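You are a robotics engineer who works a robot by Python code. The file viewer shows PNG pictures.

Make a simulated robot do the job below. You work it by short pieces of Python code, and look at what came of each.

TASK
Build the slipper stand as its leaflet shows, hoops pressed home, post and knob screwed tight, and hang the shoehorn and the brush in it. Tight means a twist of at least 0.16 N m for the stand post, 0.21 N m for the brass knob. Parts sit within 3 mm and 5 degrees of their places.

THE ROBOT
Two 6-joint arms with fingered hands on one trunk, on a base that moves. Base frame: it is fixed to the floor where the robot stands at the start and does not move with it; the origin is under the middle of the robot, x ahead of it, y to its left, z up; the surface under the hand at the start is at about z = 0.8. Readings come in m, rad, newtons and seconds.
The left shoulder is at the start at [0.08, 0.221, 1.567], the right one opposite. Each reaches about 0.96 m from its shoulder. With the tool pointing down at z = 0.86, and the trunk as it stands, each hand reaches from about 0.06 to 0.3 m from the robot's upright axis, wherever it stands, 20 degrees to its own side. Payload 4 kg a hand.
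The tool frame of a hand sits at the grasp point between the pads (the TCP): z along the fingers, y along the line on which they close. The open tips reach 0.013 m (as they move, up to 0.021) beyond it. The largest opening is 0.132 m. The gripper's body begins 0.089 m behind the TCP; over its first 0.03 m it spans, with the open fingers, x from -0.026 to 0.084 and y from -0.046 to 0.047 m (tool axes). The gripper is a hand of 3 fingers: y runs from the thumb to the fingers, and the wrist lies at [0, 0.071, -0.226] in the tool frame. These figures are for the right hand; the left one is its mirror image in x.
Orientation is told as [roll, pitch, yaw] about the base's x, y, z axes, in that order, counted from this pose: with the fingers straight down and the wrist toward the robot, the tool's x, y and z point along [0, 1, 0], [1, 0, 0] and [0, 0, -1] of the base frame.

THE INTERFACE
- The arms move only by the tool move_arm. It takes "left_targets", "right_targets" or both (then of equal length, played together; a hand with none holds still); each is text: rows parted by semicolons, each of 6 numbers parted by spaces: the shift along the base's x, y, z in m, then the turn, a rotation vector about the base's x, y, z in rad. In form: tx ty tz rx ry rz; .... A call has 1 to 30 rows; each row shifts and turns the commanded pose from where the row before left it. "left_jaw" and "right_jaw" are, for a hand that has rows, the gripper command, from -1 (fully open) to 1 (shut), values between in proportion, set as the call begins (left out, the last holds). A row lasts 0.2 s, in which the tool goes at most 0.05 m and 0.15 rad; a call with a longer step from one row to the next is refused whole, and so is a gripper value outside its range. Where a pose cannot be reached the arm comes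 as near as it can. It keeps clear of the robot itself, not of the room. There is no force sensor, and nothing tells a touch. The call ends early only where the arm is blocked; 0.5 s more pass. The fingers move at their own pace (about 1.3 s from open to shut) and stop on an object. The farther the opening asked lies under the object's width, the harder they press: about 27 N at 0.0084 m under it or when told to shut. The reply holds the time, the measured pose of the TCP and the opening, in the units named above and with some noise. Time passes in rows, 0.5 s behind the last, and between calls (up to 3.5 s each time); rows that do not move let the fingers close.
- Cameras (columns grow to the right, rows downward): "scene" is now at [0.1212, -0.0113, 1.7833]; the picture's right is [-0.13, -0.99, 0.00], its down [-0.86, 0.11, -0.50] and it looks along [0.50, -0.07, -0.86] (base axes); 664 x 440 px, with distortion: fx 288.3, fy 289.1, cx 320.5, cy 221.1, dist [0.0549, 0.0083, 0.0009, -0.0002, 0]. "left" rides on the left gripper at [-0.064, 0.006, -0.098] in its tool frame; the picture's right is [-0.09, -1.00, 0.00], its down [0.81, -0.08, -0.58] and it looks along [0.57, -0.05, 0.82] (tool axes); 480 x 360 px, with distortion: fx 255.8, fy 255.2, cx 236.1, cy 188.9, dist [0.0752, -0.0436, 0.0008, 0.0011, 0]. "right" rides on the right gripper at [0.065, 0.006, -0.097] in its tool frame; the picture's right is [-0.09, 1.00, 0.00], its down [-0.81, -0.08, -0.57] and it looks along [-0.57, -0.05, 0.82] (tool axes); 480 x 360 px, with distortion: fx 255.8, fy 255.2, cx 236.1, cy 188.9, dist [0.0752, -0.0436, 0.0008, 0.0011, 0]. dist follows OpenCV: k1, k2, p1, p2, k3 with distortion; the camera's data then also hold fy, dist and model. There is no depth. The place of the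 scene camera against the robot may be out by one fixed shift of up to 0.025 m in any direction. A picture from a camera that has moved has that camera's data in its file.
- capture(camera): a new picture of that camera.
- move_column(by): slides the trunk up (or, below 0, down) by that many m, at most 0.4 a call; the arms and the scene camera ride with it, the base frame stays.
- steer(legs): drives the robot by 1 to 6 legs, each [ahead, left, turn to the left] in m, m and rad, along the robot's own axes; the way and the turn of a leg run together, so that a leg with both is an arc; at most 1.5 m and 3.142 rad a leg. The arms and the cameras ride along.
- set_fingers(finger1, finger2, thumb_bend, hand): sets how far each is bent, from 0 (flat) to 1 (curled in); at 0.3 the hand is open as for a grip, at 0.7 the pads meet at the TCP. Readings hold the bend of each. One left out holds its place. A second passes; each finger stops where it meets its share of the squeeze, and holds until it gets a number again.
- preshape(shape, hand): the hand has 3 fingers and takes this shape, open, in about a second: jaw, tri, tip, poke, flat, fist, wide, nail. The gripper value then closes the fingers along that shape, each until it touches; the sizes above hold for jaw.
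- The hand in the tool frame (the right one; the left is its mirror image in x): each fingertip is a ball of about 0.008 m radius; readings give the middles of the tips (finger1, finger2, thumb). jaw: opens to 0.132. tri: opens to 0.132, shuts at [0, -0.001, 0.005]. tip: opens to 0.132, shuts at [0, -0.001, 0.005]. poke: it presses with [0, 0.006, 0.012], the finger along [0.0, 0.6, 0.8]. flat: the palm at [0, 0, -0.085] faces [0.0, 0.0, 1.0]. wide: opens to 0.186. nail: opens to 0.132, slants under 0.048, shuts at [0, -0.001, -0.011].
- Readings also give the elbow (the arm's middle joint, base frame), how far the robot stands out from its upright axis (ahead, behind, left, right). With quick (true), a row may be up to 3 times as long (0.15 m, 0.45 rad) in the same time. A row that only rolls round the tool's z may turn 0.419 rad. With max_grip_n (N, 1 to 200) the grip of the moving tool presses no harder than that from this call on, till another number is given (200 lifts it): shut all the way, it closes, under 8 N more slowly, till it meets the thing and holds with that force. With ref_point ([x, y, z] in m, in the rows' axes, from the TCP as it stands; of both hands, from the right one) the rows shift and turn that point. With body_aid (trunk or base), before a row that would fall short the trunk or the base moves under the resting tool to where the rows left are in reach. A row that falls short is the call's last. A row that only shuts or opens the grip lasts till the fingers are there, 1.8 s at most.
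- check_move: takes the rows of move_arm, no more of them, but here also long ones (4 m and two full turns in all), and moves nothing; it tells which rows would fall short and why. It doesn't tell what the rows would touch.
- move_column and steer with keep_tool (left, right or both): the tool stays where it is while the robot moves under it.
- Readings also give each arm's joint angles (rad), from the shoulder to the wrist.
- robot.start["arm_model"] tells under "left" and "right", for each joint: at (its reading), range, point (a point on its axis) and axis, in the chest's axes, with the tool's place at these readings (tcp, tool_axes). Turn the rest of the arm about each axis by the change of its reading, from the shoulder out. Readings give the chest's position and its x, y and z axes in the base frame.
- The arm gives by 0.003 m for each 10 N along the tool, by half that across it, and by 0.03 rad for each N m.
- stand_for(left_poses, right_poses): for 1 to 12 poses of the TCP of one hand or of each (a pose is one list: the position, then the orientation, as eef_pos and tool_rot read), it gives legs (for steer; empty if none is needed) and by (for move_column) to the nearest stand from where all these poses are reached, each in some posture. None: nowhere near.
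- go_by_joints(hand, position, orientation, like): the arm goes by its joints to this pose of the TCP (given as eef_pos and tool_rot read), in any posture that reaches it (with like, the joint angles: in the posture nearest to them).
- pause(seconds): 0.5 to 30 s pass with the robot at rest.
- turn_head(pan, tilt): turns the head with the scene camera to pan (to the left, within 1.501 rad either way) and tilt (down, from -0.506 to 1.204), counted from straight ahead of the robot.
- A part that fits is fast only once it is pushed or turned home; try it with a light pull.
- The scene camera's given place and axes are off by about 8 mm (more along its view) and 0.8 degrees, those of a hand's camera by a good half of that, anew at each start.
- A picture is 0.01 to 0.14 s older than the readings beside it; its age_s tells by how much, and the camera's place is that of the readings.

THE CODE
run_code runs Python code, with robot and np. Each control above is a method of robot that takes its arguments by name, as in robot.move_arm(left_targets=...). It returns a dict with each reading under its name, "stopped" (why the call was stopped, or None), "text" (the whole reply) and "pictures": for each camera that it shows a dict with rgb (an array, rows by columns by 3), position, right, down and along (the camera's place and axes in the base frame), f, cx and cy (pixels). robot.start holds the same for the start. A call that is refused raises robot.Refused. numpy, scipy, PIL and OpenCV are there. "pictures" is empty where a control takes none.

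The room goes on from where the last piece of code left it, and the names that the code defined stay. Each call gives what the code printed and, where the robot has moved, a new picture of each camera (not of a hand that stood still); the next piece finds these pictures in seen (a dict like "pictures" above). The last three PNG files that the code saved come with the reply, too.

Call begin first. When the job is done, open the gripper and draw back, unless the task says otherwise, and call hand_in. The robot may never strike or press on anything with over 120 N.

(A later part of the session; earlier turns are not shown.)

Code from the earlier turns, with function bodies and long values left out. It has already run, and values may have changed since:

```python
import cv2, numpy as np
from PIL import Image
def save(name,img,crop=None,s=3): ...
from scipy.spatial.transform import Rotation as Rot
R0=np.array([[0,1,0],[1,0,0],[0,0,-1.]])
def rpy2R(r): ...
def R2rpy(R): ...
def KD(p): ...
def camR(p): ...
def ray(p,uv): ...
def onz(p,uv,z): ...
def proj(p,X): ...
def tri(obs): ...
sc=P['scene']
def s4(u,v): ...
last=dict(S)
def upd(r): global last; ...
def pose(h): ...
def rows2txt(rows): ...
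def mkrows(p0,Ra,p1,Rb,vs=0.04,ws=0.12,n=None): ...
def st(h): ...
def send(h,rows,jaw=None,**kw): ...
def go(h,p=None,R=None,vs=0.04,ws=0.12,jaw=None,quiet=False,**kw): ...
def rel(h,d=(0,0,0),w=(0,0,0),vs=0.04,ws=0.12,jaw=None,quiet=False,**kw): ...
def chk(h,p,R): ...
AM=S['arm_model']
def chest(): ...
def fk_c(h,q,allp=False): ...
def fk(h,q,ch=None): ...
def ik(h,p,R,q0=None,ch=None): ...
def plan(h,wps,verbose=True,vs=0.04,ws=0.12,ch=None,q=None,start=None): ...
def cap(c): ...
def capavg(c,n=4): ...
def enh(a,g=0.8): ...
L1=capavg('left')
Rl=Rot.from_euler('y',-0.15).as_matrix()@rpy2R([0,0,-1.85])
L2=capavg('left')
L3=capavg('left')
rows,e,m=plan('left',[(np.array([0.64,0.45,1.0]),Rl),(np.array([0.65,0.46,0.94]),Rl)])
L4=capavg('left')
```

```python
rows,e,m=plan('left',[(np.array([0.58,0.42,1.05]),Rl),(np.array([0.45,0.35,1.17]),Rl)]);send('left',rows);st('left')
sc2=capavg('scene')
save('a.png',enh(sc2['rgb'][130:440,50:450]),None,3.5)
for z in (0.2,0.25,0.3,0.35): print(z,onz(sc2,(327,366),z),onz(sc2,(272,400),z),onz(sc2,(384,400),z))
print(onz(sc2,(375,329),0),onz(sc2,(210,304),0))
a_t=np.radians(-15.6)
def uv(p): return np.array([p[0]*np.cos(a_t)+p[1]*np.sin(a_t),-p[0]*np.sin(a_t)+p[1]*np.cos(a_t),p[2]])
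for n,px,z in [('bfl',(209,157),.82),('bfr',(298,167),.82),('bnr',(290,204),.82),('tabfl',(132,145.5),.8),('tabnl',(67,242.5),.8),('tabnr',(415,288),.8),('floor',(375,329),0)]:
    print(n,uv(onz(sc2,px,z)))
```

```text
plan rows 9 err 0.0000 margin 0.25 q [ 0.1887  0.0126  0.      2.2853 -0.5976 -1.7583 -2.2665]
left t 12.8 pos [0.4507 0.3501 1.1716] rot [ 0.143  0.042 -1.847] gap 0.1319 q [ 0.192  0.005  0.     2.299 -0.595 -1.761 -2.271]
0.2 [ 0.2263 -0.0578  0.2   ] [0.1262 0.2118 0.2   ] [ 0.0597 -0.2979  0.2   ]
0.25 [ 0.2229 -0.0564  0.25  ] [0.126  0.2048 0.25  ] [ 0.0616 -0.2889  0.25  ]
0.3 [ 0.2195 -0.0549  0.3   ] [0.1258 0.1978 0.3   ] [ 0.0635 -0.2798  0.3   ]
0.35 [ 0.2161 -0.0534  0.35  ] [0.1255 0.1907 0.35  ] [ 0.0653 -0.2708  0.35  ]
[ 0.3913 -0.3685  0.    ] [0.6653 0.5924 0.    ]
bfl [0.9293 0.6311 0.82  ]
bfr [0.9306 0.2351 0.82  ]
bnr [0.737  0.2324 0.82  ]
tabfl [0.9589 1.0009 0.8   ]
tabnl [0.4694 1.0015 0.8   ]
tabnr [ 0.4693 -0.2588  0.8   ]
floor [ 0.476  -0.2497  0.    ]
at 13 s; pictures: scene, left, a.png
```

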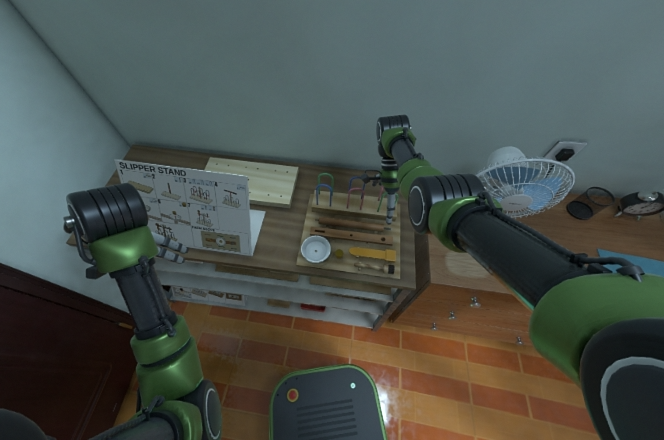

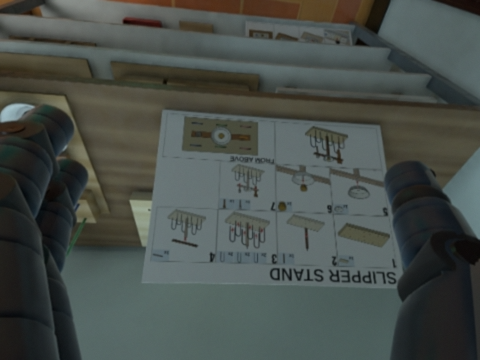

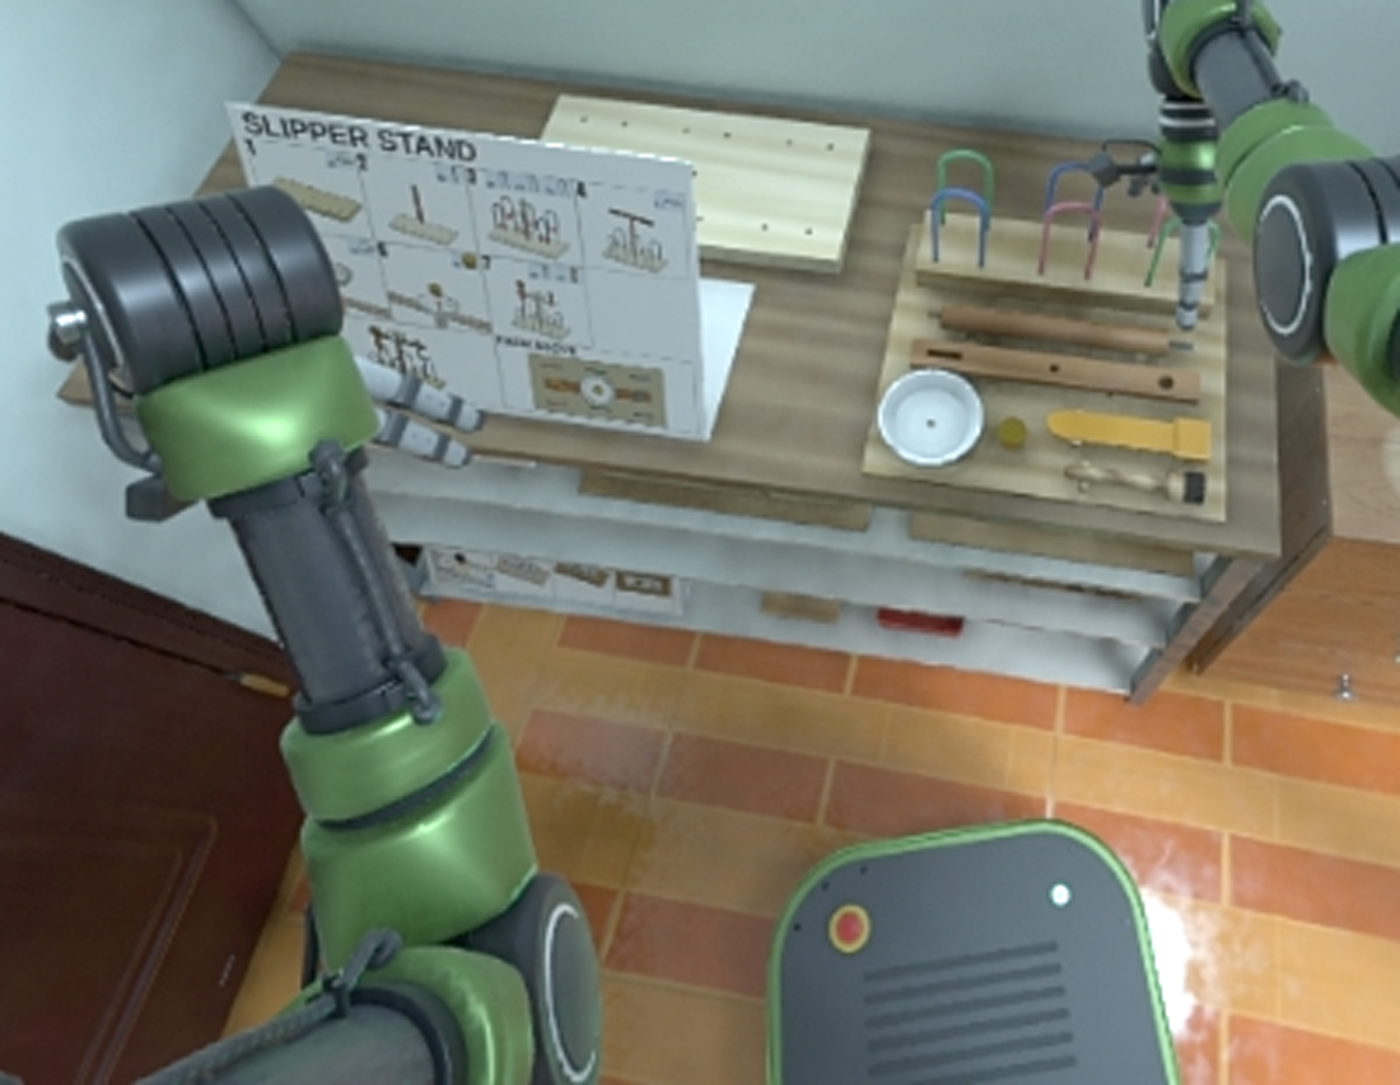

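```python
p,R=pose('right')
rows,e,m=plan('right',[(p+[-0.02,0,0.005],rpy2R([0,-0.1,0.0])),(p+[-0.03,0,0.04],rpy2R([0,-0.3,0.0])),(np.array([0.55,-0.26,1.06]),Rot.from_euler('y',-0.3).as_matrix()@rpy2R([0,0,1.0])),(np.array([0.45,-0.26,1.15]),Rot.from_euler('y',-0.15).as_matrix()@rpy2R([0,0,1.7]))])
print(robot.check_move(right_targets=rows2txt(rows[:30]))['text'])
if e<0.005:
    send('right',rows);st('right')
    r=upd(robot.steer(legs=[[0,0,-0.267],[0,0.33,0],[0.15,0,0]]));print(r['text'])
```

```text
plan rows 18 err 0.0403 margin 0.00 q [-0.09   -0.0022  0.      2.2302 -0.769  -1.9248 -1.9474]
right hand would fall short: row 1, 2, 3, 4, 5, 6, 7, 8, 9, 10, 11, 12, 13, 14, 15, 16, 17, 18 (row 1: joint 5 at its end (1 is at the shoulder); short by 0.021 m and 0.105 rad; another posture of the arm reaches the last pose; with body_aid the robot looks for a place from which the rows are in reach)
right fingertips at the last pose, as now bent (base frame): [[0.428, -0.188, 1.143], [0.452, -0.185, 1.147], [0.459, -0.335, 1.149]]
at 13 s; pictures: scene
```

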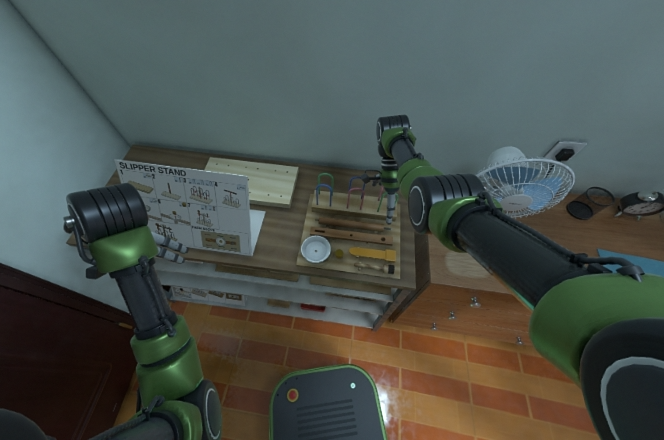

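```python
def jpath(h,qs,dq=0.08,show=False):
    q=np.array(last[h+'_joint angles']); p0,Ra=fk(h,q); rows=[]; pts=[]
    for q1 in qs:
        q1=np.array(q1); n=max(1,int(np.ceil(np.max(np.abs(q1-q))/dq)))
        for i in range(1,n+1):
            p,R=fk(h,q+(q1-q)*i/n)
            rows+=mkrows(p0,Ra,p,R,0.045,0.14); p0,Ra=p,R; pts.append((p,R))
            if show: print(uv(p),R2rpy(R),'tips',uv(p+R@[0,0.075,0.01]),uv(p+R@[0,-0.075,0.01]))
        q=q1
    return rows,pts
q1=[0.063,0.62,0,1.15,-0.045,-1.98,-0.068]
q2=[-0.09,0.05,0,2.1,-0.769,-1.85,-1.947]
rows,pts=jpath('right',[q1,q2],0.12,True)
print(robot.check_move(right_targets=rows2txt(rows[:30]))['text'],len(rows))
```

```text
[ 0.6903 -0.0771  0.9992] [-0.0052 -0.0813 -0.0006] tips [ 0.7631 -0.0569  0.9953] [ 0.6191 -0.097   0.9831]
[ 0.7075 -0.0734  1.0119] [-0.0103 -0.1624  0.0006] tips [ 0.7804 -0.0531  1.0141] [ 0.6378 -0.093   0.9899]
[ 0.7229 -0.0702  1.0268] [-0.0156 -0.2436  0.0022] tips [ 0.7953 -0.05    1.0351] [ 0.6552 -0.0894  0.999 ]
[ 0.7361 -0.0674  1.0437] [-0.0213 -0.3247  0.0044] tips [ 0.8076 -0.0473  1.0582] [ 0.6709 -0.0861  1.0103]
[ 0.7472 -0.065   1.0626] [-0.0273 -0.4058  0.0071] tips [ 0.8173 -0.0452  1.083 ] [ 0.6848 -0.0832  1.0238]
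[ 0.7559 -0.0632  1.0833] [-0.0339 -0.4869  0.0106] tips [ 0.8241 -0.0437  1.1096] [ 0.6968 -0.0807  1.0394]
[ 0.7499 -0.0584  1.084 ] [-0.0622 -0.5083  0.1396] tips [ 0.8146 -0.0308  1.1118] [ 0.6946 -0.0833  1.0388]
[ 0.7423 -0.0543  1.0849] [-0.0958 -0.5209  0.2713] tips [ 0.8027 -0.0189  1.1136] [ 0.6914 -0.0862  1.039 ]
[ 0.7332 -0.051   1.086 ] [-0.1327 -0.524   0.4041] tips [ 0.7886 -0.0083  1.115 ] [ 0.6873 -0.0896  1.0399]
[ 0.7227 -0.0487  1.0873] [-0.1702 -0.5172  0.536 ] tips [0.7724 0.0008 1.1158] [ 0.6823 -0.0935  1.0416]
[ 0.711  -0.0474  1.0887] [-0.2059 -0.5007  0.6651] tips [0.7544 0.0082 1.1161] [ 0.6765 -0.0979  1.0441]
[ 0.6981 -0.0474  1.0903] [-0.2376 -0.4748  0.79  ] tips [0.7348 0.0136 1.1159] [ 0.6698 -0.1029  1.0473]
[ 0.6842 -0.0487  1.092 ] [-0.2633 -0.4406  0.9093] tips [0.7139 0.0169 1.1153] [ 0.6624 -0.1086  1.0513]
[ 0.6695 -0.0513  1.094 ] [-0.2818 -0.399   1.0224] tips [0.692  0.018  1.1143] [ 0.6543 -0.115   1.056 ]
[ 0.654  -0.0554  1.0963] [-0.2921 -0.3513  1.1291] tips [0.6692 0.0168 1.1132] [ 0.6455 -0.1221  1.0615]
[ 0.6379 -0.061   1.0991] [-0.2939 -0.2988  1.2297] tips [0.6459 0.0132 1.112 ] [ 0.636  -0.1299  1.0678]
[ 0.6213 -0.068   1.1023] [-0.2869 -0.2428  1.3246] tips [0.6221 0.0072 1.1111] [ 0.6259 -0.1384  1.075 ]
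[ 0.6043 -0.0764  1.1062] [-0.2712 -0.1845  1.4146] tips [ 0.5982 -0.0011  1.1105] [ 0.6153 -0.1476  1.083 ]
[ 0.587  -0.0862  1.1109] [-0.2468 -0.1251  1.5005] tips [ 0.5742 -0.0117  1.1106] [ 0.604  -0.1575  1.0919]
[ 0.5694 -0.0974  1.1164] [-0.2138 -0.0659  1.5831] tips [ 0.5502 -0.0244  1.1116] [ 0.5923 -0.168   1.1017]
[ 0.5516 -0.1099  1.1229] [-0.1725 -0.0078  1.6632] tips [ 0.5264 -0.0391  1.1136] [ 0.5799 -0.1792  1.1125]
[ 0.5337 -0.1234  1.1305] [-0.123   0.0479  1.7415] tips [ 0.5029 -0.0557  1.117 ] [ 0.5671 -0.191   1.1242]
every row is in reach
right fingertips at the last pose, as now bent (base frame): [[0.46, -0.193, 1.119], [0.483, -0.189, 1.122], [0.497, -0.337, 1.129]] 22
at 13 s; pictures: scene
```

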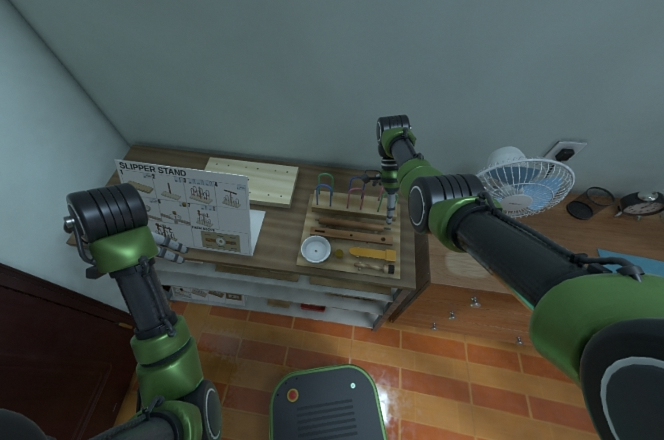

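```python
send('right',rows);st('right')
r=upd(robot.steer(legs=[[0,0,-0.267],[0,0.33,0],[0.14,0,0]]));print(r['text'])
```

```text
right t 17.7 pos [ 0.4844 -0.2642  1.1268] rot [-0.124  0.049  1.741] gap 0.1322 q [-0.089  0.047  0.     2.1   -0.768 -1.843 -1.944]
time: 22.8
left_eef_pos: [0.7448, 0.4987, 1.1718]
left_tool_rot: [0.144, 0.038, -2.115]
left_finger_gap: 0.1319
left_shape: jaw
left_bend: [0.3, 0.3, 0.3]
left_fingertips: [[-0.0128, 0.0742, 0.0046], [0.0124, 0.074, 0.0053], [-0.0002, -0.0757, 0.0039]]
left_joint angles: [0.19, 0.009, 0.0, 2.295, -0.597, -1.766, -2.271]
left_elbow: [0.3961, 0.4673, 1.1921]
right_eef_pos: [0.6166, -0.1018, 1.1291]
right_tool_rot: [-0.125, 0.048, 1.474]
right_finger_gap: 0.1322
right_shape: jaw
right_bend: [0.3, 0.3, 0.3]
right_fingertips: [[0.012, 0.074, 0.0051], [-0.0119, 0.0743, 0.0052], [0.0001, -0.0751, 0.0039]]
right_joint angles: [-0.091, 0.047, 0.0, 2.1, -0.77, -1.847, -1.944]
right_elbow: [0.2909, 0.0367, 1.1932]
trunk travel left (down, up): [-0.82, 0.02]
robot x, y, heading: [0.2216, 0.2805, -0.275]
stands out: [0.508, 0.29, 0.435, 0.35]
chest position: [0.2214, 0.2802, 1.5666]
chest axes: [[0.9645, -0.2641, -0.0007], [0.2641, 0.9645, -0.0003], [0.0007, 0.0001, 1.0]]
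head pan, tilt: [-0.131, 1.038]
at 23 s; pictures: scene, right, left
```

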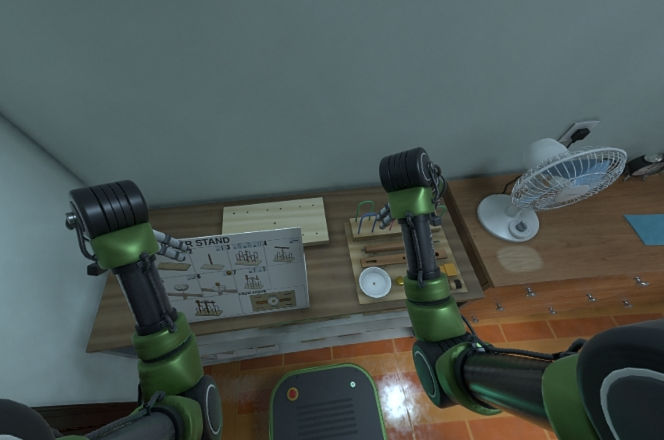

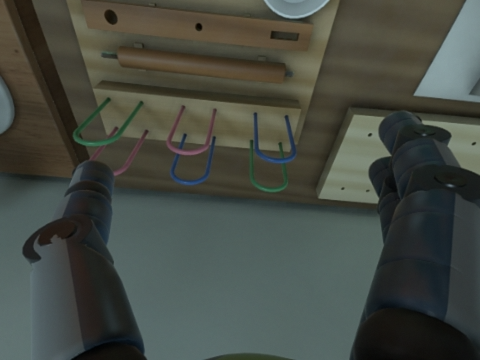

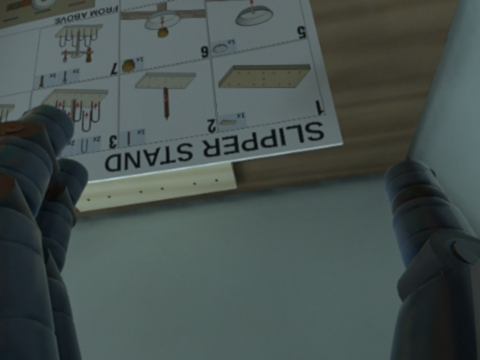

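```python
TZ=Rot.from_euler('z',a_t).as_matrix()
def Wp(p): return TZ@np.array(p,float)
def Up(p): return TZ.T@np.array(p,float)
def Rt(yaw,pitch=0,roll=0): # table frame orientation (radians in degrees)
    y,p,r=np.radians([yaw,pitch,roll])
    return Rot.from_euler('y',p).as_matrix()@Rot.from_euler('x',r).as_matrix()@Rot.from_euler('z',y).as_matrix()@R0
def tp(h):
    p,R=pose(h);return TZ.T@p,TZ.T@R
def tst(h):
    p,R=tp(h);print(h,'t',last['time'],'uvz',p,'rpy',np.degrees(R2rpy(R)).round(2),'gap',last[h+'_finger_gap'],'q',np.array(last[h+'_joint angles']))
def tplan(h,wps,**kw): return plan(h,[(Wp(p),TZ@R) for p,R in wps],**kw)
def tgo(h,wps,vs=0.04,ws=0.12,jaw=None,quiet=False,**kw):
    rows,e,m=tplan(h,wps,vs=vs,ws=ws,verbose=False)
    if e>0.004: raise RuntimeError('not reachable err %.4f margin %.2f'%(e,m))
    r=send(h,rows,jaw,**kw)
    if 'out of reach' in r['text'] or 'blocked' in r['text']: print([l for l in r['text'].split('\n') if 'reach' in l or 'block' in l])
    if not quiet: tst(h)
    return r
def tpic(p):
    q=dict(p)
    for k in('position','right','down','along'): q[k]=TZ.T@np.array(p[k])
    return q
V={}
def shot(c,name,n=3):
    p=tpic(capavg(c,n));p['cam']=c
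    if c!='scene': p['tp']=tp(c)
    V[name]=p;return p
def show(name,fn='a.png',crop=None,s=3,grid=True,g=0.8,marks=None):
    p=V[name] if isinstance(name,str) else name
    a=np.asarray(p['rgb']);H,Wd=a.shape[:2]
    x0,y0,x1,y1=crop or (0,0,Wd,H)
    x0=int(max(0,x0));y0=int(max(0,y0));x1=int(min(Wd,x1));y1=int(min(H,y1))
    b=cv2.resize(enh(a[y0:y1,x0:x1],g),None,fx=s,fy=s,interpolation=cv2.INTER_CUBIC)
    b=np.ascontiguousarray(b)
    if grid:
        stp=50 if s<4 else (20 if s<8 else 10)
        for x in range((x0//stp+1)*stp,x1,stp):
            X=int((x-x0+0.5)*s);cv2.line(b,(X,0),(X,10),(255,255,0),1);cv2.putText(b,str(x),(X-12,24),0,0.45,(255,255,0),1)
        for y in range((y0//stp+1)*stp,y1,stp):
            Y=int((y-y0+0.5)*s);cv2.line(b,(0,Y),(10,Y),(255,255,0),1);cv2.putText(b,str(y),(12,Y+5),0,0.45,(255,255,0),1)
    if marks is not None:
        for m_ in marks:
            X=int(round((m_[0]-x0+0.5)*s-0.5));Y=int(round((m_[1]-y0+0.5)*s-0.5))
            cv2.drawMarker(b,(X,Y),(255,0,0),cv2.MARKER_CROSS,9,1)
    if fn: Image.fromarray(b).save(fn)
    return b
tst('right');tst('left')
tgo('right',[([0.56,-0.05,1.02],Rt(90,15))]);shot('right','t1');show('t1','a.png')
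tgo('right',[([0.56,0.07,0.96],Rt(90,15))]);shot('right','t2');show('t2','b.png')
tgo('right',[([0.56,-0.12,0.96],Rt(90,15))]);shot('right','t3');show('t3','c.png')
```

```text
right t 22.8 uvz [0.6213 0.0678 1.1291] rpy [ -7.16   2.75 100.05] gap 0.1322 q [-0.091  0.047  0.     2.1   -0.77  -1.847 -1.944]
left t 22.8 uvz [0.5833 0.6806 1.1718] rpy [   8.25    2.18 -105.58] gap 0.1319 q [ 0.19   0.009  0.     2.295 -0.597 -1.766 -2.271]
right t 25.3 uvz [ 0.562  -0.0502  1.0183] rpy [14.95  0.06 90.37] gap 0.1322 q [ 0.22   0.077  0.     1.724 -0.757 -1.794 -2.065]
right t 26.6 uvz [0.5593 0.0701 0.9612] rpy [15.01  0.06 89.74] gap 0.1322 q [-0.079  0.045  0.     1.595 -0.716 -1.88  -1.719]
right t 28.3 uvz [ 0.5591 -0.1203  0.9615] rpy [15.07 -0.11 89.68] gap 0.1322 q [ 0.386  0.129  0.     1.494 -0.733 -1.559 -2.058]
at 28 s; pictures: scene, right, a.png, b.png, c.png
```

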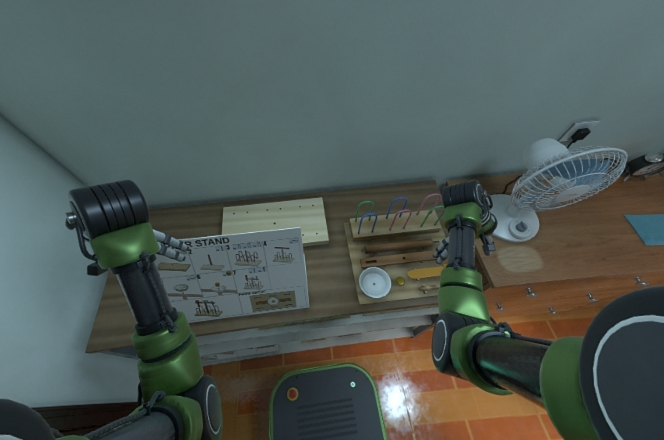

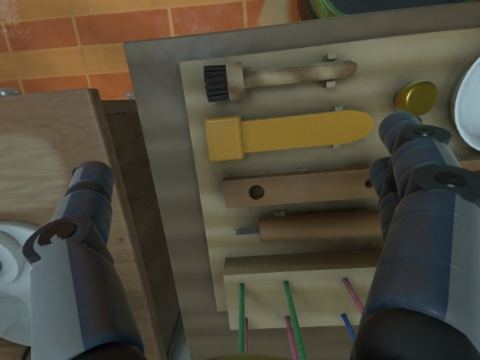

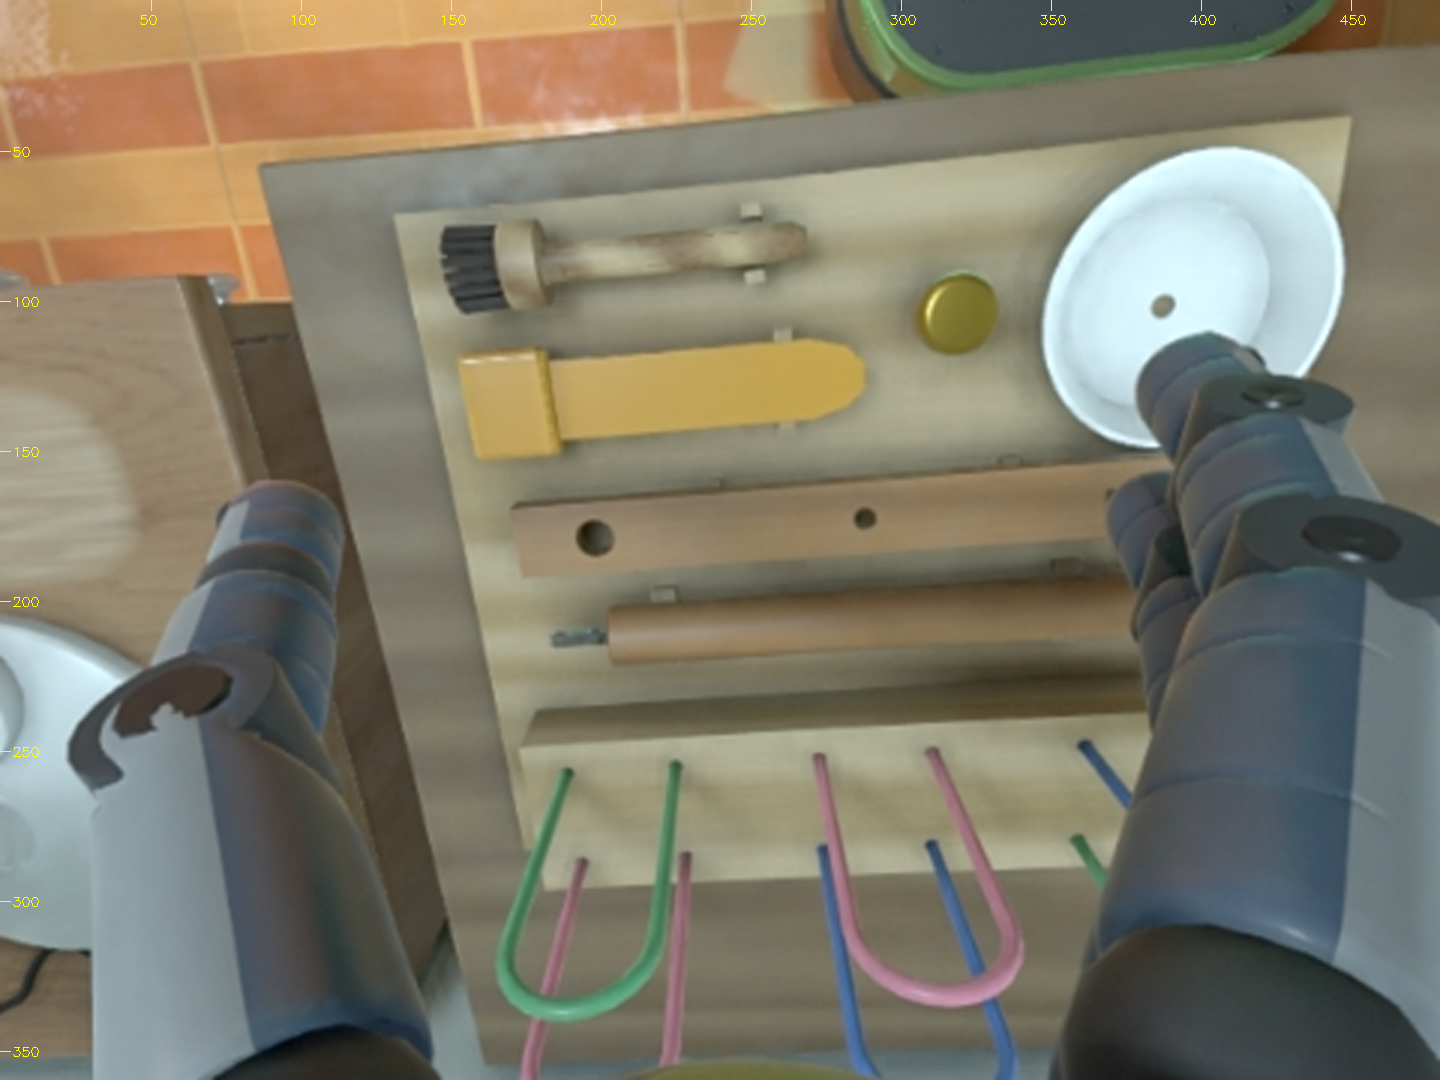

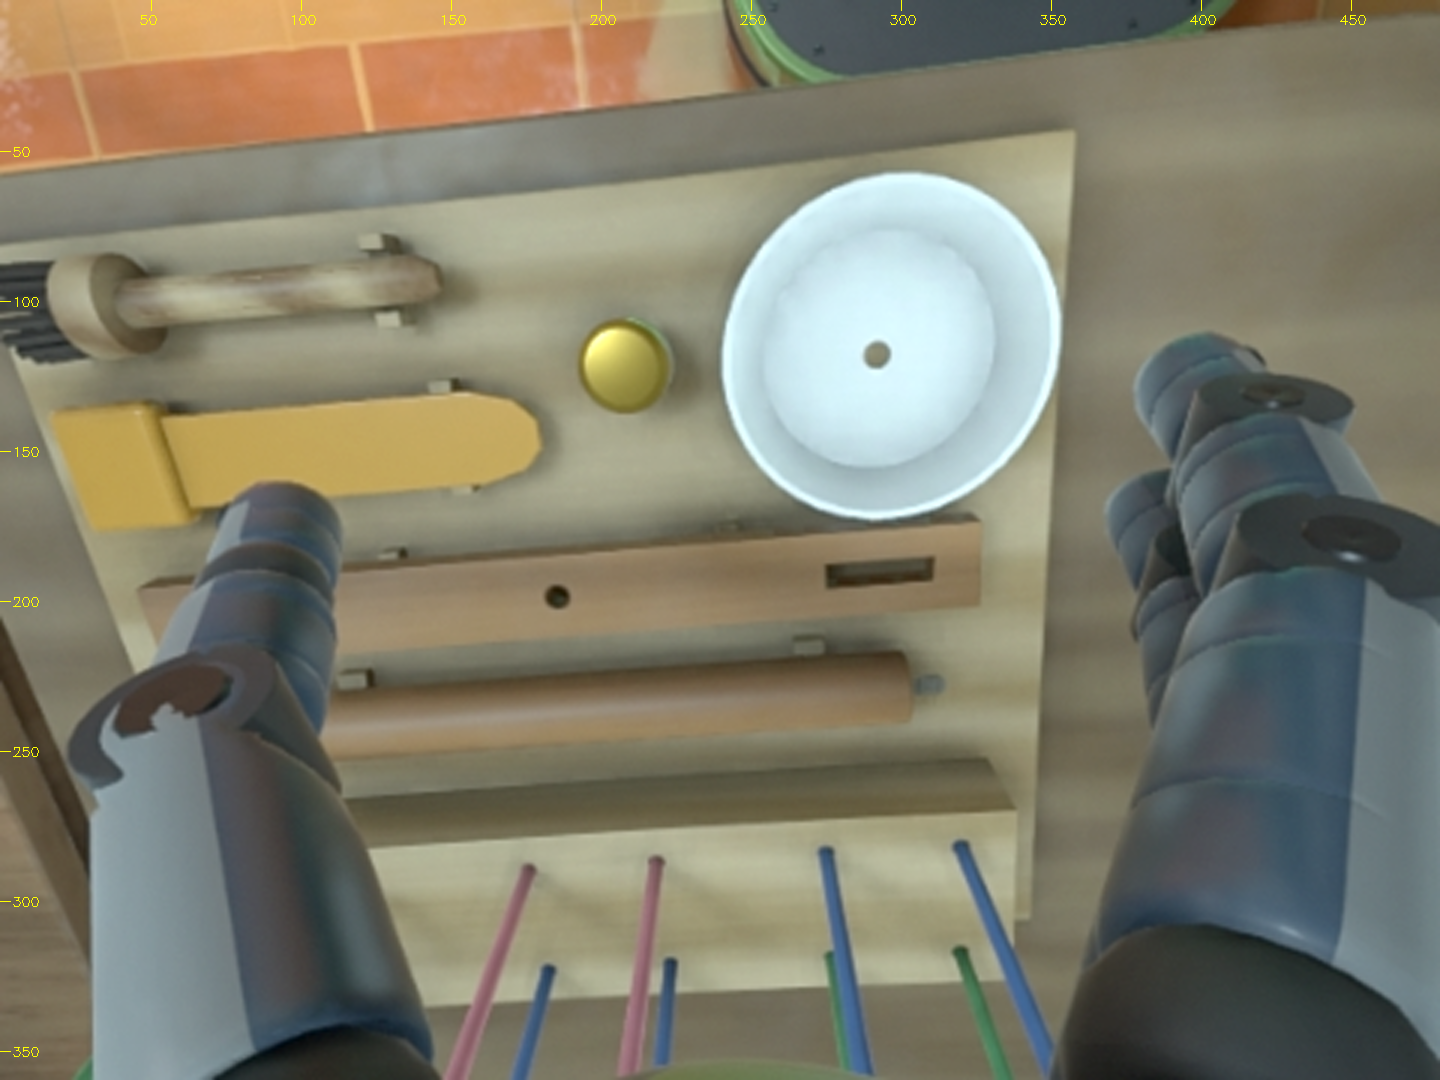

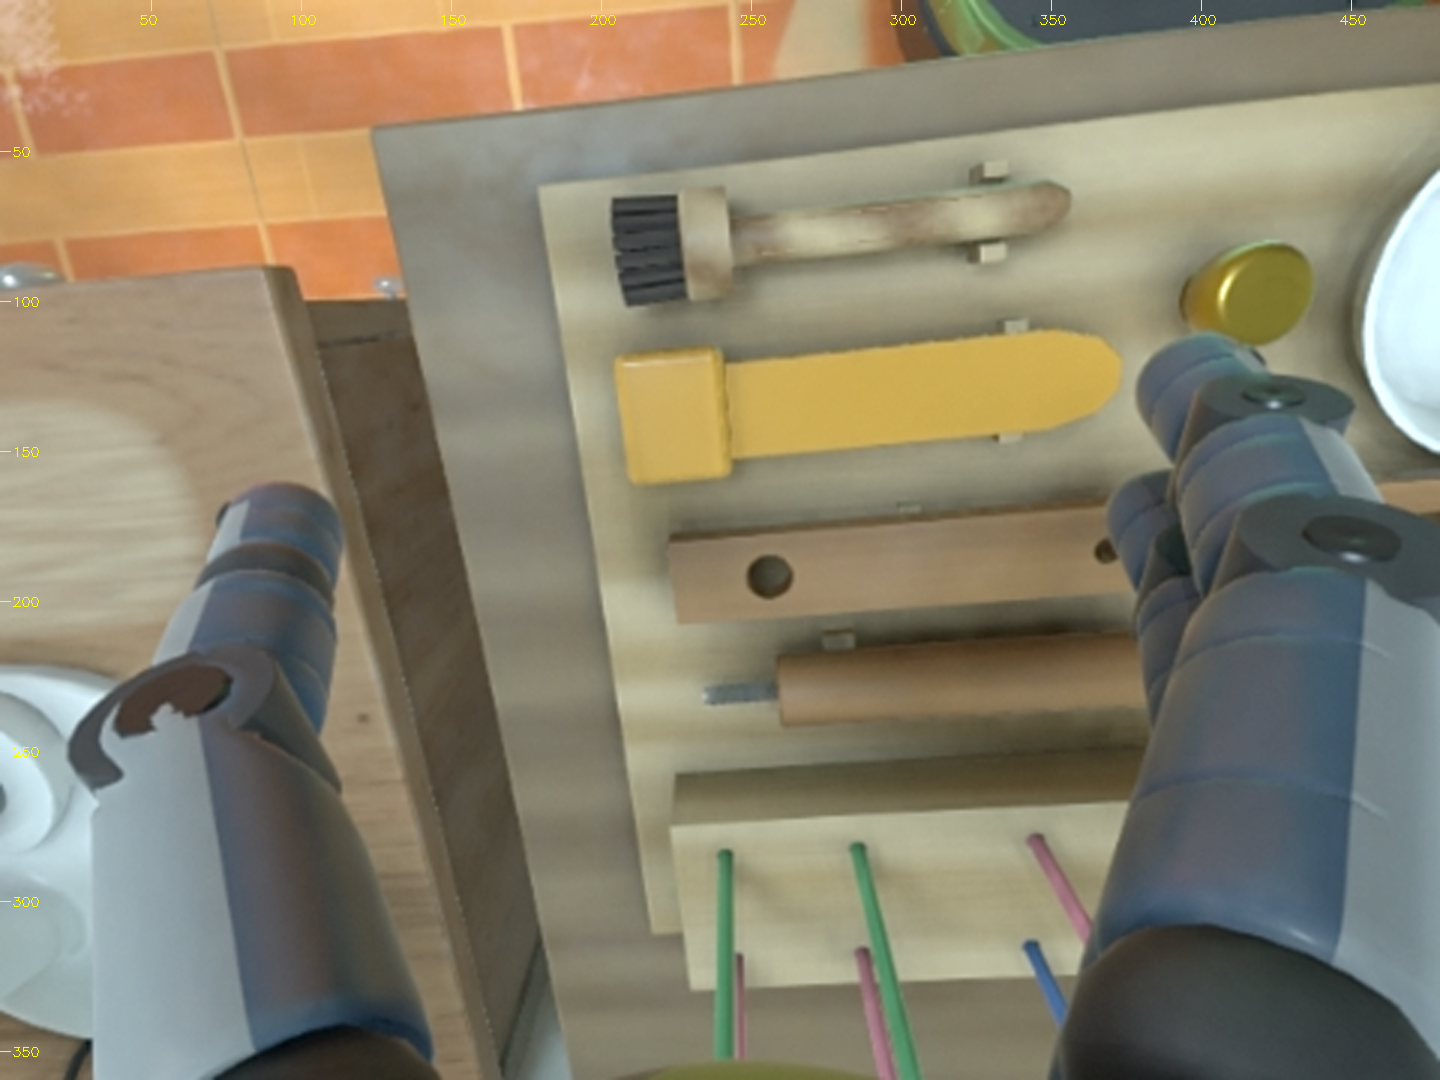

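```python
def T3(**k): 
    return tri([(V[n],((x+0.5)/3-0.5,(y+0.5)/3-0.5)) for n,(x,y) in k.items()])
for n,k in dict(
 barhole=dict(t1=(865,518),t2=(557,597),t3=(1106,551)),
 brushhole=dict(t1=(595,538),t3=(770,577)),
 dishhole=dict(t1=(1162,306),t2=(877,354)),
 knobtop=dict(t1=(959,312),t2=(622,365),t3=(1268,292)),
 tray_nr=dict(t1=(395,214),t3=(539,186)),
 tray_nl=dict(t1=(1351,117),t2=(1075,129)),
 tab_nr=dict(t1=(259,165),t3=(372,128)),
 studtip=dict(t1=(552,639),t3=(703,695)),
 postR=dict(t1=(610,635),t3=(779,691)),
 pinkR=dict(t1=(819,757),t2=(529,869),t3=(1035,838)),
 pinkL=dict(t1=(932,751),t2=(656,860)),
 blueR=dict(t1=(1085,745),t2=(826,851)),
 greenR=dict(t1=(567,772),t3=(725,854)),
 greenL=dict(t1=(676,765),t3=(857,847)),
 bblueR=dict(t1=(823,849),t2=(549,969),t3=(1031,944)),
 horntip=dict(t1=(866,377),t2=(541,438),t3=(1121,373)),
 brushtip=dict(t1=(808,241),t2=(441,277),t3=(1071,204)),
 basedot=dict(t1=(938,49),t2=(819,50))).items():
    print(n,*T3(**k))
sc3=shot('scene','s3')
for z in (0.15,0.2,0.25,0.3): print(z,onz(sc3,(327,365),z),onz(V['t1'],(350,28),z))
```

```text
barhole [0.6208 0.0069 0.8153] [array([-0.6,  0.7]), array([ 0.2, -0.8]), array([ 0.7, -0. ])]
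brushhole [ 0.6203 -0.1087  0.8147] [array([-0.1,  0.3]), array([ 0.1, -0.4])]
dishhole [0.5473 0.1244 0.804 ] [array([0. , 0.7]), array([-0.1, -0.8])]
knobtop [0.541  0.0419 0.8228] [array([-0.2,  0.9]), array([-0.1, -1.4]), array([0.2, 0.4])]
tray_nr [ 0.4857 -0.1748  0.7891] [array([0.2, 0.4]), array([-0.1, -0.5])]
tray_nl [0.4882 0.1838 0.802 ] [array([-0.3,  0.9]), array([ 0.2, -1.2])]
tab_nr [ 0.4628 -0.229   0.7798] [array([0.2, 0.4]), array([-0.2, -0.5])]
studtip [ 0.6717 -0.1381  0.8042] [array([-0.1,  0.3]), array([ 0.1, -0.4])]
postR [ 0.6674 -0.1085  0.8135] [array([-0.1,  0.2]), array([ 0.1, -0.3])]
pinkR [ 0.728  -0.018   0.8296] [array([-0.3,  0.3]), array([ 0.1, -0.6]), array([0.4, 0.3])]
pinkL [0.7257 0.0322 0.8326] [array([0.1, 0.1]), array([-0. , -0.1])]
blueR [0.7252 0.0969 0.8337] [array([-0.1, -0.1]), array([0.1, 0.1])]
greenR [ 0.729  -0.1346  0.8276] [array([-0.1,  0.1]), array([ 0.1, -0.1])]
greenL [ 0.7296 -0.0836  0.827 ] [array([-0.1,  0.2]), array([ 0.1, -0.3])]
bblueR [ 0.7785 -0.0181  0.8296] [array([-0.1,  0. ]), array([ 0.1, -0.4]), array([0.2, 0.3])]
horntip [0.563  0.0092 0.8094] [array([-0.5,  0.7]), array([-0.1, -2. ]), array([0.5, 1.2])]
brushtip [ 0.5107 -0.0123  0.8139] [array([-0.2,  0.7]), array([-0.2, -1.3]), array([0.2, 0.5])]
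basedot [0.3327 0.1726 0.2419] [array([-0.1,  0.5]), array([ 0. , -0.6])]
0.15 [0.3706 0.2701 0.15  ] [0.3568 0.3149 0.15  ]
0.2 [0.3671 0.2715 0.2   ] [0.3652 0.2967 0.2   ]
0.25 [0.3635 0.273  0.25  ] [0.3737 0.2784 0.25  ]
0.3 [0.3599 0.2745 0.3   ] [0.3821 0.2602 0.3   ]
at 28 s; pictures: none, as the robot has not moved
```

```python
tgo('right',[([0.55,0.0,1.10],Rt(90,10))])
for i in range(3):
    send('right',[np.zeros(6)]);tst('right')
r=upd(robot.steer(legs=[[0.055,0,0]]));print(r['robot x, y, heading'],Up([*r['robot x, y, heading'][:2],0]))
for i in range(4):
    upd(robot.pause(seconds=0.5));tst('right');print(last['robot x, y, heading'],last['chest position'])
for i in range(4):
    c=tpic(cap('right'));print(c['position'],c['along'],c['right'],c['age_s'])
```

```text
right t 29.9 uvz [0.5506 0.0015 1.0993] rpy [ 9.97  0.23 90.37] gap 0.1322 q [ 0.101  0.035  0.     2.025 -0.803 -1.993 -2.105]
right t 30.3 uvz [0.5505 0.0013 1.0992] rpy [ 9.91  0.11 90.31] gap 0.1322 q [ 0.103  0.035  0.     2.025 -0.801 -1.995 -2.107]
right t 30.6 uvz [0.5508 0.0014 1.0996] rpy [ 9.97  0.11 90.31] gap 0.1322 q [ 0.103  0.037  0.     2.025 -0.801 -1.997 -2.107]
right t 30.9 uvz [0.5508 0.0013 1.0996] rpy [ 9.97  0.11 90.31] gap 0.1322 q [ 0.103  0.037  0.     2.025 -0.801 -1.997 -2.107]
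STOPPED: stopped in leg 1: the robot was blocked (the scanner: something stands in the base's way); the commanded pose is now the measured one
[0.2612, 0.2712, -0.264] [0.1786 0.3315 0.    ]
right t 34.7 uvz [0.5917 0.0016 1.0986] rpy [ 9.97  0.11 90.31] gap 0.1322 q [ 0.103  0.037  0.     2.025 -0.801 -1.997 -2.107]
[0.2612, 0.2712, -0.264] [0.2625, 0.269, 1.5667]
right t 35.2 uvz [0.5916 0.0015 1.0986] rpy [ 9.91  0.11 90.31] gap 0.1322 q [ 0.103  0.037  0.     2.025 -0.801 -1.997 -2.107]
[0.2612, 0.2712, -0.264] [0.2625, 0.2691, 1.5667]
right t 35.7 uvz [0.5916 0.0015 1.0986] rpy [ 9.91  0.11 90.31] gap 0.1322 q [ 0.103  0.037  0.     2.025 -0.801 -1.997 -2.107]
[0.2612, 0.2712, -0.264] [0.2625, 0.2691, 1.5667]
right t 36.2 uvz [0.5916 0.0015 1.0986] rpy [ 9.91  0.11 90.31] gap 0.1322 q [ 0.103  0.037  0.     2.025 -0.801 -1.997 -2.107]
[0.2612, 0.2712, -0.264] [0.2625, 0.2691, 1.5667]
[0.5446 0.0078 1.2064] [ 0.4215 -0.0533 -0.9053] [ 0.0851  0.9962 -0.0189] 0.029
[0.5446 0.0078 1.2064] [ 0.4215 -0.0533 -0.9053] [ 0.0851  0.9962 -0.0189] 0.029
[0.5446 0.0078 1.2064] [ 0.4215 -0.0533 -0.9053] [ 0.0851  0.9962 -0.0189] 0.029
[0.5446 0.0078 1.2064] [ 0.4215 -0.0533 -0.9053] [ 0.0851  0.9962 -0.0189] 0.029
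at 36 s; pictures: scene, right, left
```

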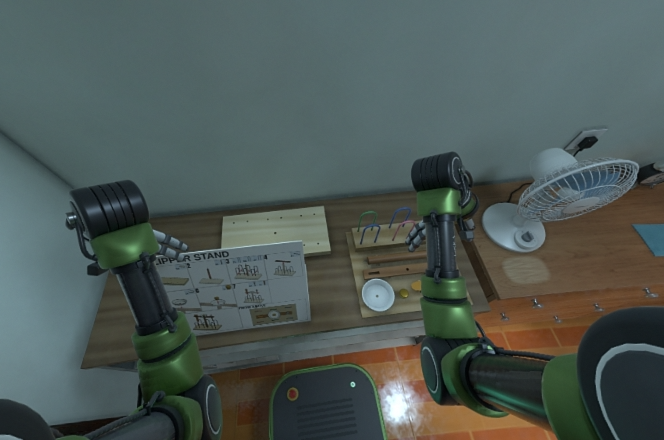

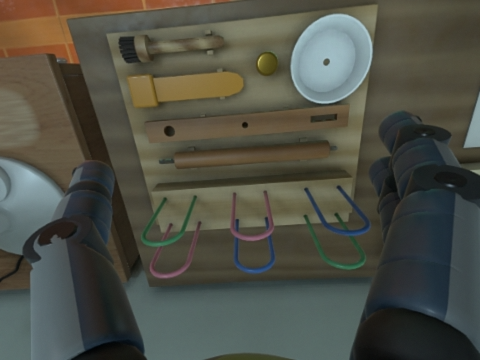

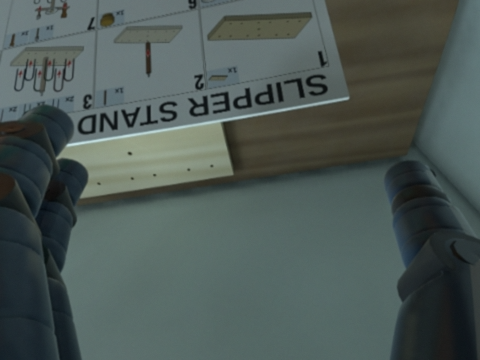

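```python
def chT(u=0.179,v=0.33,dz=0,hd=0):
    return Wp([u,v,1.5667+dz]),TZ@Rot.from_euler('z',np.radians(hd)).as_matrix()
def aik(h,p,R,ch):
    # quick reach test, normal posture
    c,C=ch; sh=c+C@np.array(AM[h]['point'][1]); w=Wp(p)+TZ@R@np.array([0,0.071,-0.226])
    az=np.arctan2(*(C.T@(w-sh))[[1,0]]); yaw=np.arctan2(*(C.T@TZ@R[:,1])[[1,0]])
    ry=(yaw-az+np.pi)%(2*np.pi)-np.pi; sg=1 if h=='left' else -1
    return ik(h,Wp(p),TZ@R,[sg*az,0.5,0,1.0,-sg*0.5*np.sin(ry)*-1,-1.4,sg*ry*0.95],ch)
def yawmap(h,p,ch,pitch=0):
    s=''
    for y in range(-180,180,15):
        q,e,m=aik(h,p,Rt(y,pitch),ch); s+='#' if e<1e-3 and q[3]>0.25 else '.'
    return s
print('                         '+''.join(str(abs(y)//15%10) if y%90==0 else ' ' for y in range(-180,180,15)))
for v in (0.33,0.45):
  for dz in (-0.1,-0.2,-0.3):
    print('v',v,'dz',dz)
    for p in ([0.834,0.432,1.04],[0.90,0.57,0.94],[0.90,0.30,0.94],[0.77,0.30,0.98],[0.778,0.12,0.96],[0.778,-0.11,0.96],[0.728,0.12,1.0]):
        print('%-24s'%p,yawmap('right',p,chT(v=v,dz=dz)),' L ',yawmap('left',p,chT(v=v,dz=dz)))
```

```text
2     6     0     6     
v 0.33 dz -0.1
[0.834, 0.432, 1.04]     ##.#######.........#####  L  #######..........######.
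[0.9, 0.57, 0.94]        ........................  L  .######...........######
[0.9, 0.3, 0.94]         #.####...............###  L  ###................#####
[0.77, 0.3, 0.98]        #.#######..........#####  L  ######.........#######.#
[0.778, 0.12, 0.96]      .#######.........#######  L  ###..............####.##
[0.778, -0.11, 0.96]     #######........#########  L  ........................
[0.728, 0.12, 1.0]       .######...........######  L  ######........#######.##
v 0.33 dz -0.2
[0.834, 0.432, 1.04]     ##.#######.........#####  L  #####.............#####.
[0.9, 0.57, 0.94]        ........................  L  .########.......########
[0.9, 0.3, 0.94]         #.######...........#####  L  #####............######.
[0.77, 0.3, 0.98]        #.######............####  L  #####............#####.#
[0.778, 0.12, 0.96]      .#####.............#####  L  #####..........######.##
[0.778, -0.11, 0.96]     #####............#####..  L  ........................
[0.728, 0.12, 1.0]       .####...............####  L  #####..........######.##
v 0.33 dz -0.3
[0.834, 0.432, 1.04]     ##.#####.............###  L  ####...............####.
[0.9, 0.57, 0.94]        ........................  L  .######...........######
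[0.9, 0.3, 0.94]         #.########........######  L  ######..........#######.
[0.77, 0.3, 0.98]        #..###...............###  L  ####..............####.#
[0.778, 0.12, 0.96]      .####...............####  L  ######........#######.##
[0.778, -0.11, 0.96]     ####..............####..  L  ........................
[0.728, 0.12, 1.0]       .##...................##  L  ###.............#####.##
v 0.45 dz -0.1
[0.834, 0.432, 1.04]     #.#######.........######  L  #######........#########
[0.9, 0.57, 0.94]        ........................  L  ######............######
[0.9, 0.3, 0.94]         #######............#####  L  ........................
[0.77, 0.3, 0.98]        ########..........######  L  ######........########.#
[0.778, 0.12, 0.96]      #######.........#######.  L  ........................
[0.778, -0.11, 0.96]     ######........########.#  L  ........................
[0.728, 0.12, 1.0]       ######...........######.  L  ..................###.##
v 0.45 dz -0.2
[0.834, 0.432, 1.04]     #.######............####  L  #####............#####..
[0.9, 0.57, 0.94]        ##.###.................#  L  ########........#######.
[0.9, 0.3, 0.94]         .########........#######  L  #...................##.#
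[0.77, 0.3, 0.98]        ..#####............#####  L  #####..........#######.#
[0.778, 0.12, 0.96]      ######............#####.  L  ....................#.#.
[0.778, -0.11, 0.96]     ######.........#######.#  L  ........................
[0.728, 0.12, 1.0]       #####..............####.  L  ##...............####.##
v 0.45 dz -0.3
[0.834, 0.432, 1.04]     #.#####..............###  L  ####..............####..
[0.9, 0.57, 0.94]        ##.####..............###  L  #######..........######.
[0.9, 0.3, 0.94]         .#######..........######  L  ###...............####.#
[0.77, 0.3, 0.98]        ..###................###  L  ####............######.#
[0.778, 0.12, 0.96]      ####...............####.  L  #.................###.##
[0.778, -0.11, 0.96]     ####............######.#  L  ........................
[0.728, 0.12, 1.0]       ###..................##.  L  ###.............#####.##
at 36 s; pictures: none, as the robot has not moved
```

```python
s4_=shot('scene','s4');l4_=shot('left','l4');r4_=shot('right','t4')
L1t,L3t,L4t=tpic(L1),tpic(L3),tpic(L4)
print('leaf top left',tri([(s4_,(190,250)),(l4_,(349,98))]) if False else tri([(tpic(sc2),(114.5,159)),(l4_,(349,98))]))
print('leaf top right',tri([(tpic(sc2),(247.7,176.3)),(s4_,(302.5,241.5)),(V['s3'],(301.5,228))]))
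print('leaf bot right',tri([(tpic(sc2),(252.5,255.5)),(s4_,(311,319)),(L1t,(71,61))]))
print('wall corner',tri([(tpic(sc2),(132,145.5)),(l4_,(414,147))]))
print('board fl',tri([(tpic(sc2),(209,157)),(l4_,(233,175)),(s4_,(222,215))]))
OBS={}
def seg_d(P,a,b):
    a=np.array(a,float);b=np.array(b,float);t=np.clip((P-a)@(b-a)/((b-a)@(b-a)),0,1);return np.linalg.norm(P-a-t[:,None]*(b-a),axis=1)
def box_d(P,lo,hi): return np.linalg.norm(np.maximum(np.maximum(np.array(lo)-P,P-np.array(hi)),0),axis=1)
def leaf_d(P):
    o=np.array([0.503,0.33,0.80]);e1=np.array([0,1,0.]);e2=np.array([0.185,0,0.245]);L=np.linalg.norm(e2);e2/=L
    q=P-o;a=np.clip(q@e1,0,0.45);b=np.clip(q@e2,0,L);return np.linalg.norm(q-a[:,None]*e1-b[:,None]*e2,axis=1)
OBS['leaf']=leaf_d
OBS['wall']=lambda P:0.96-P[:,0]
OBS['lwall']=lambda P:1.0-P[:,1]
OBS['table']=lambda P:box_d(P,[0.465,-0.24,0],[0.97,1.0,0.803])
OBS['rack']=lambda P:box_d(P,[0.72,-0.14,0.8],[0.785,0.152,0.965])
OBS['fan']=lambda P:box_d(P,[0.55,-0.85,0.7],[0.97,-0.30,1.25])
def body(h,q,ch=None,gap=0.132):
    c,C=ch or chest();p,R,pts=fk_c(h,q,True)
    f=lambda x:TZ.T@(c+C@x); p=f(p);R=TZ.T@C@R;pts=[f(x) for x in pts]
    out=[]
    def cap_(a,b,r,n,nm):
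        for t in np.linspace(0,1,n): out.append((a+(b-a)*t,r,nm))
    cap_(pts[1],pts[3],0.06,6,'upper');cap_(pts[3],pts[3],0.075,1,'elbow');cap_(pts[3],pts[5],0.048,8,'fore');cap_(pts[5],pts[5],0.065,1,'wrist')
    T=lambda x:p+R@np.array(x)
    cap_(pts[5],T([0,0.015,-0.16]),0.045,3,'flange');cap_(T([0,0,-0.14]),T([0,0,-0.11]),0.04,2,'palm')
    sx=1 if h=='right' else -1
    cap_(T([sx*0.068,0.006,-0.105]),T([sx*0.05,0.006,-0.13]),0.025,2,'cam')
    for x,s in((0.012,1),(-0.012,1),(0,-1)):
        tip=T([x,s*(gap/2+0.008),0.005]);mid=T([x,s*(0.035+gap*0.27),-0.04]);bs=T([x,s*0.032,-0.09])
        cap_(tip,mid,0.009,4,'finger');cap_(mid,bs,0.012,3,'finger')
    return out
def clear(h,qs,ch=None,gap=None,skip=(),thr=0.04,other=True):
    gap=last[h+'_finger_gap'] if gap is None else gap
    best={}
    oh='left' if h=='right' else 'right'
    ob=body(oh,last[oh+'_joint angles'],ch,last[oh+'_finger_gap']);OP=np.array([x[0] for x in ob]);OR=np.array([x[1] for x in ob])
    for i,q in enumerate(qs):
        b=body(h,q,ch,gap);Pp=np.array([x[0] for x in b]);rr=np.array([x[1] for x in b])
        ds={n:f(Pp)-rr for n,f in OBS.items() if n not in skip}
        if other: ds['otherarm']=(np.linalg.norm(Pp[:,None]-OP[None],axis=2)-OR[None]).min(1)-rr
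        for n,d in ds.items():
            j=d.argmin()
            if n not in best or d[j]<best[n][0]: best[n]=(round(d[j],3),b[j][2],i)
    return {n:v for n,v in best.items() if v[0]<thr}
def plan(h,wps,verbose=True,vs=0.04,ws=0.12,ch=None,q=None,start=None):
    global QS
    p0,Ra=start or pose(h); q=np.array(last[h+'_joint angles'] if q is None else q); rows=[]; worst=0; mm=9;QS=[]
    for p1,Rb in wps:
        rr=mkrows(p0,Ra,p1,Rb,vs,ws); rows+=rr
        for r in rr:
            p0=p0+r[:3];Ra=Rot.from_rotvec(r[3:]).as_matrix()@Ra
            q,e,m=ik(h,p0,Ra,q,ch); worst=max(worst,e); mm=min(mm,m);QS.append(q)
    if verbose: print('plan rows',len(rows),'err %.4f margin %.2f'%(worst,mm),'q',q,clear(h,QS,ch))
    return rows,worst,mm
Z6=np.zeros(6)
def tgo(h,wps,vs=0.04,ws=0.12,jaw=None,quiet=False,skip=(),minc=0.008,settle=1,gap=None,**kw):
    rows,e,m=tplan(h,wps,vs=vs,ws=ws,verbose=False)
    if e>0.004: raise RuntimeError('not reachable err %.4f margin %.2f'%(e,m))
    cl=clear(h,QS,skip=skip,gap=gap)
    if any(v[0]<minc for v in cl.values()): raise RuntimeError('clearance %s'%cl)
    if cl and not quiet: print('near',cl)
    r=send(h,rows+[Z6]*settle,jaw,**kw)
    if 'out of reach' in r['text'] or 'blocked' in r['text']: print([l for l in r['text'].split('\n') if 'reach' in l or 'block' in l])
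    if not quiet: tst(h)
    return r
print(clear('right',[last['right_joint angles']],thr=0.3),clear('left',[last['left_joint angles']],thr=0.3))
```

```text
leaf top left (array([0.6646, 0.7691, 1.0587]), [array([-1.3,  2. ]), array([-3. ,  9.6])])
leaf top right (array([0.6446, 0.3217, 1.0872]), [array([-0.3,  0.5]), array([ 0.4, -0.4]), array([-0.2, -0.2])])
leaf bot right (array([0.5063, 0.3284, 0.7906]), [array([0.6, 1.3]), array([-1.6, -0.2]), array([-2.1,  2.3])])
wall corner (array([1.0316, 1.0948, 0.7002]), [array([-0.1,  2. ]), array([0.2, 3.7])])
board fl (array([0.9274, 0.6277, 0.8183]), [array([0.8, 0.7]), array([0.2, 2.8]), array([-0.8,  1.1])])
{'leaf': (np.float64(0.264), 'finger', 0), 'wall': (np.float64(0.269), 'wrist', 0), 'table': (np.float64(0.281), 'finger', 0), 'rack': (np.float64(0.168), 'finger', 0), 'fan': (np.float64(0.219), 'finger', 0)} {'leaf': (np.float64(0.126), 'finger', 0), 'lwall': (np.float64(0.238), 'finger', 0)}
at 36 s; pictures: none, as the robot has not moved
```

```python
LEAF=dict(o=np.array([0.503,0.325,0.80]),e2=np.array([0.165,0,0.28]),w=0.455)
def leaf_d(P):
    o=LEAF['o'];e1=np.array([0,1,0.]);e2=LEAF['e2'].copy();L=np.linalg.norm(e2);e2/=L
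    q=P-o;a=np.clip(q@e1,0,LEAF['w']);b=np.clip(q@e2,0,L);return np.linalg.norm(q-a[:,None]*e1-b[:,None]*e2,axis=1)
OBS['leaf']=leaf_d
tgo('right',[([0.66,0.15,1.12],Rt(130,0)),([0.78,0.22,1.10],Rt(150,0))]);shot('right','b1');show('b1','a.png')
tgo('right',[([0.80,0.25,1.0],Rt(165,0))]);shot('right','b2');show('b2','b.png')
```

```text
right t 39.0 uvz [0.7777 0.2205 1.1008] rpy [  0.     0.11 149.9 ] gap 0.1322 q [-0.307  0.311  0.     1.681 -0.501 -1.489 -2.393]
right t 41.0 uvz [0.8011 0.2486 0.9999] rpy [  0.     0.11 165.14] gap 0.1322 q [-0.319  0.318  0.     1.375 -0.405 -1.115 -2.485]
at 41 s; pictures: scene, right, a.png, b.png
```

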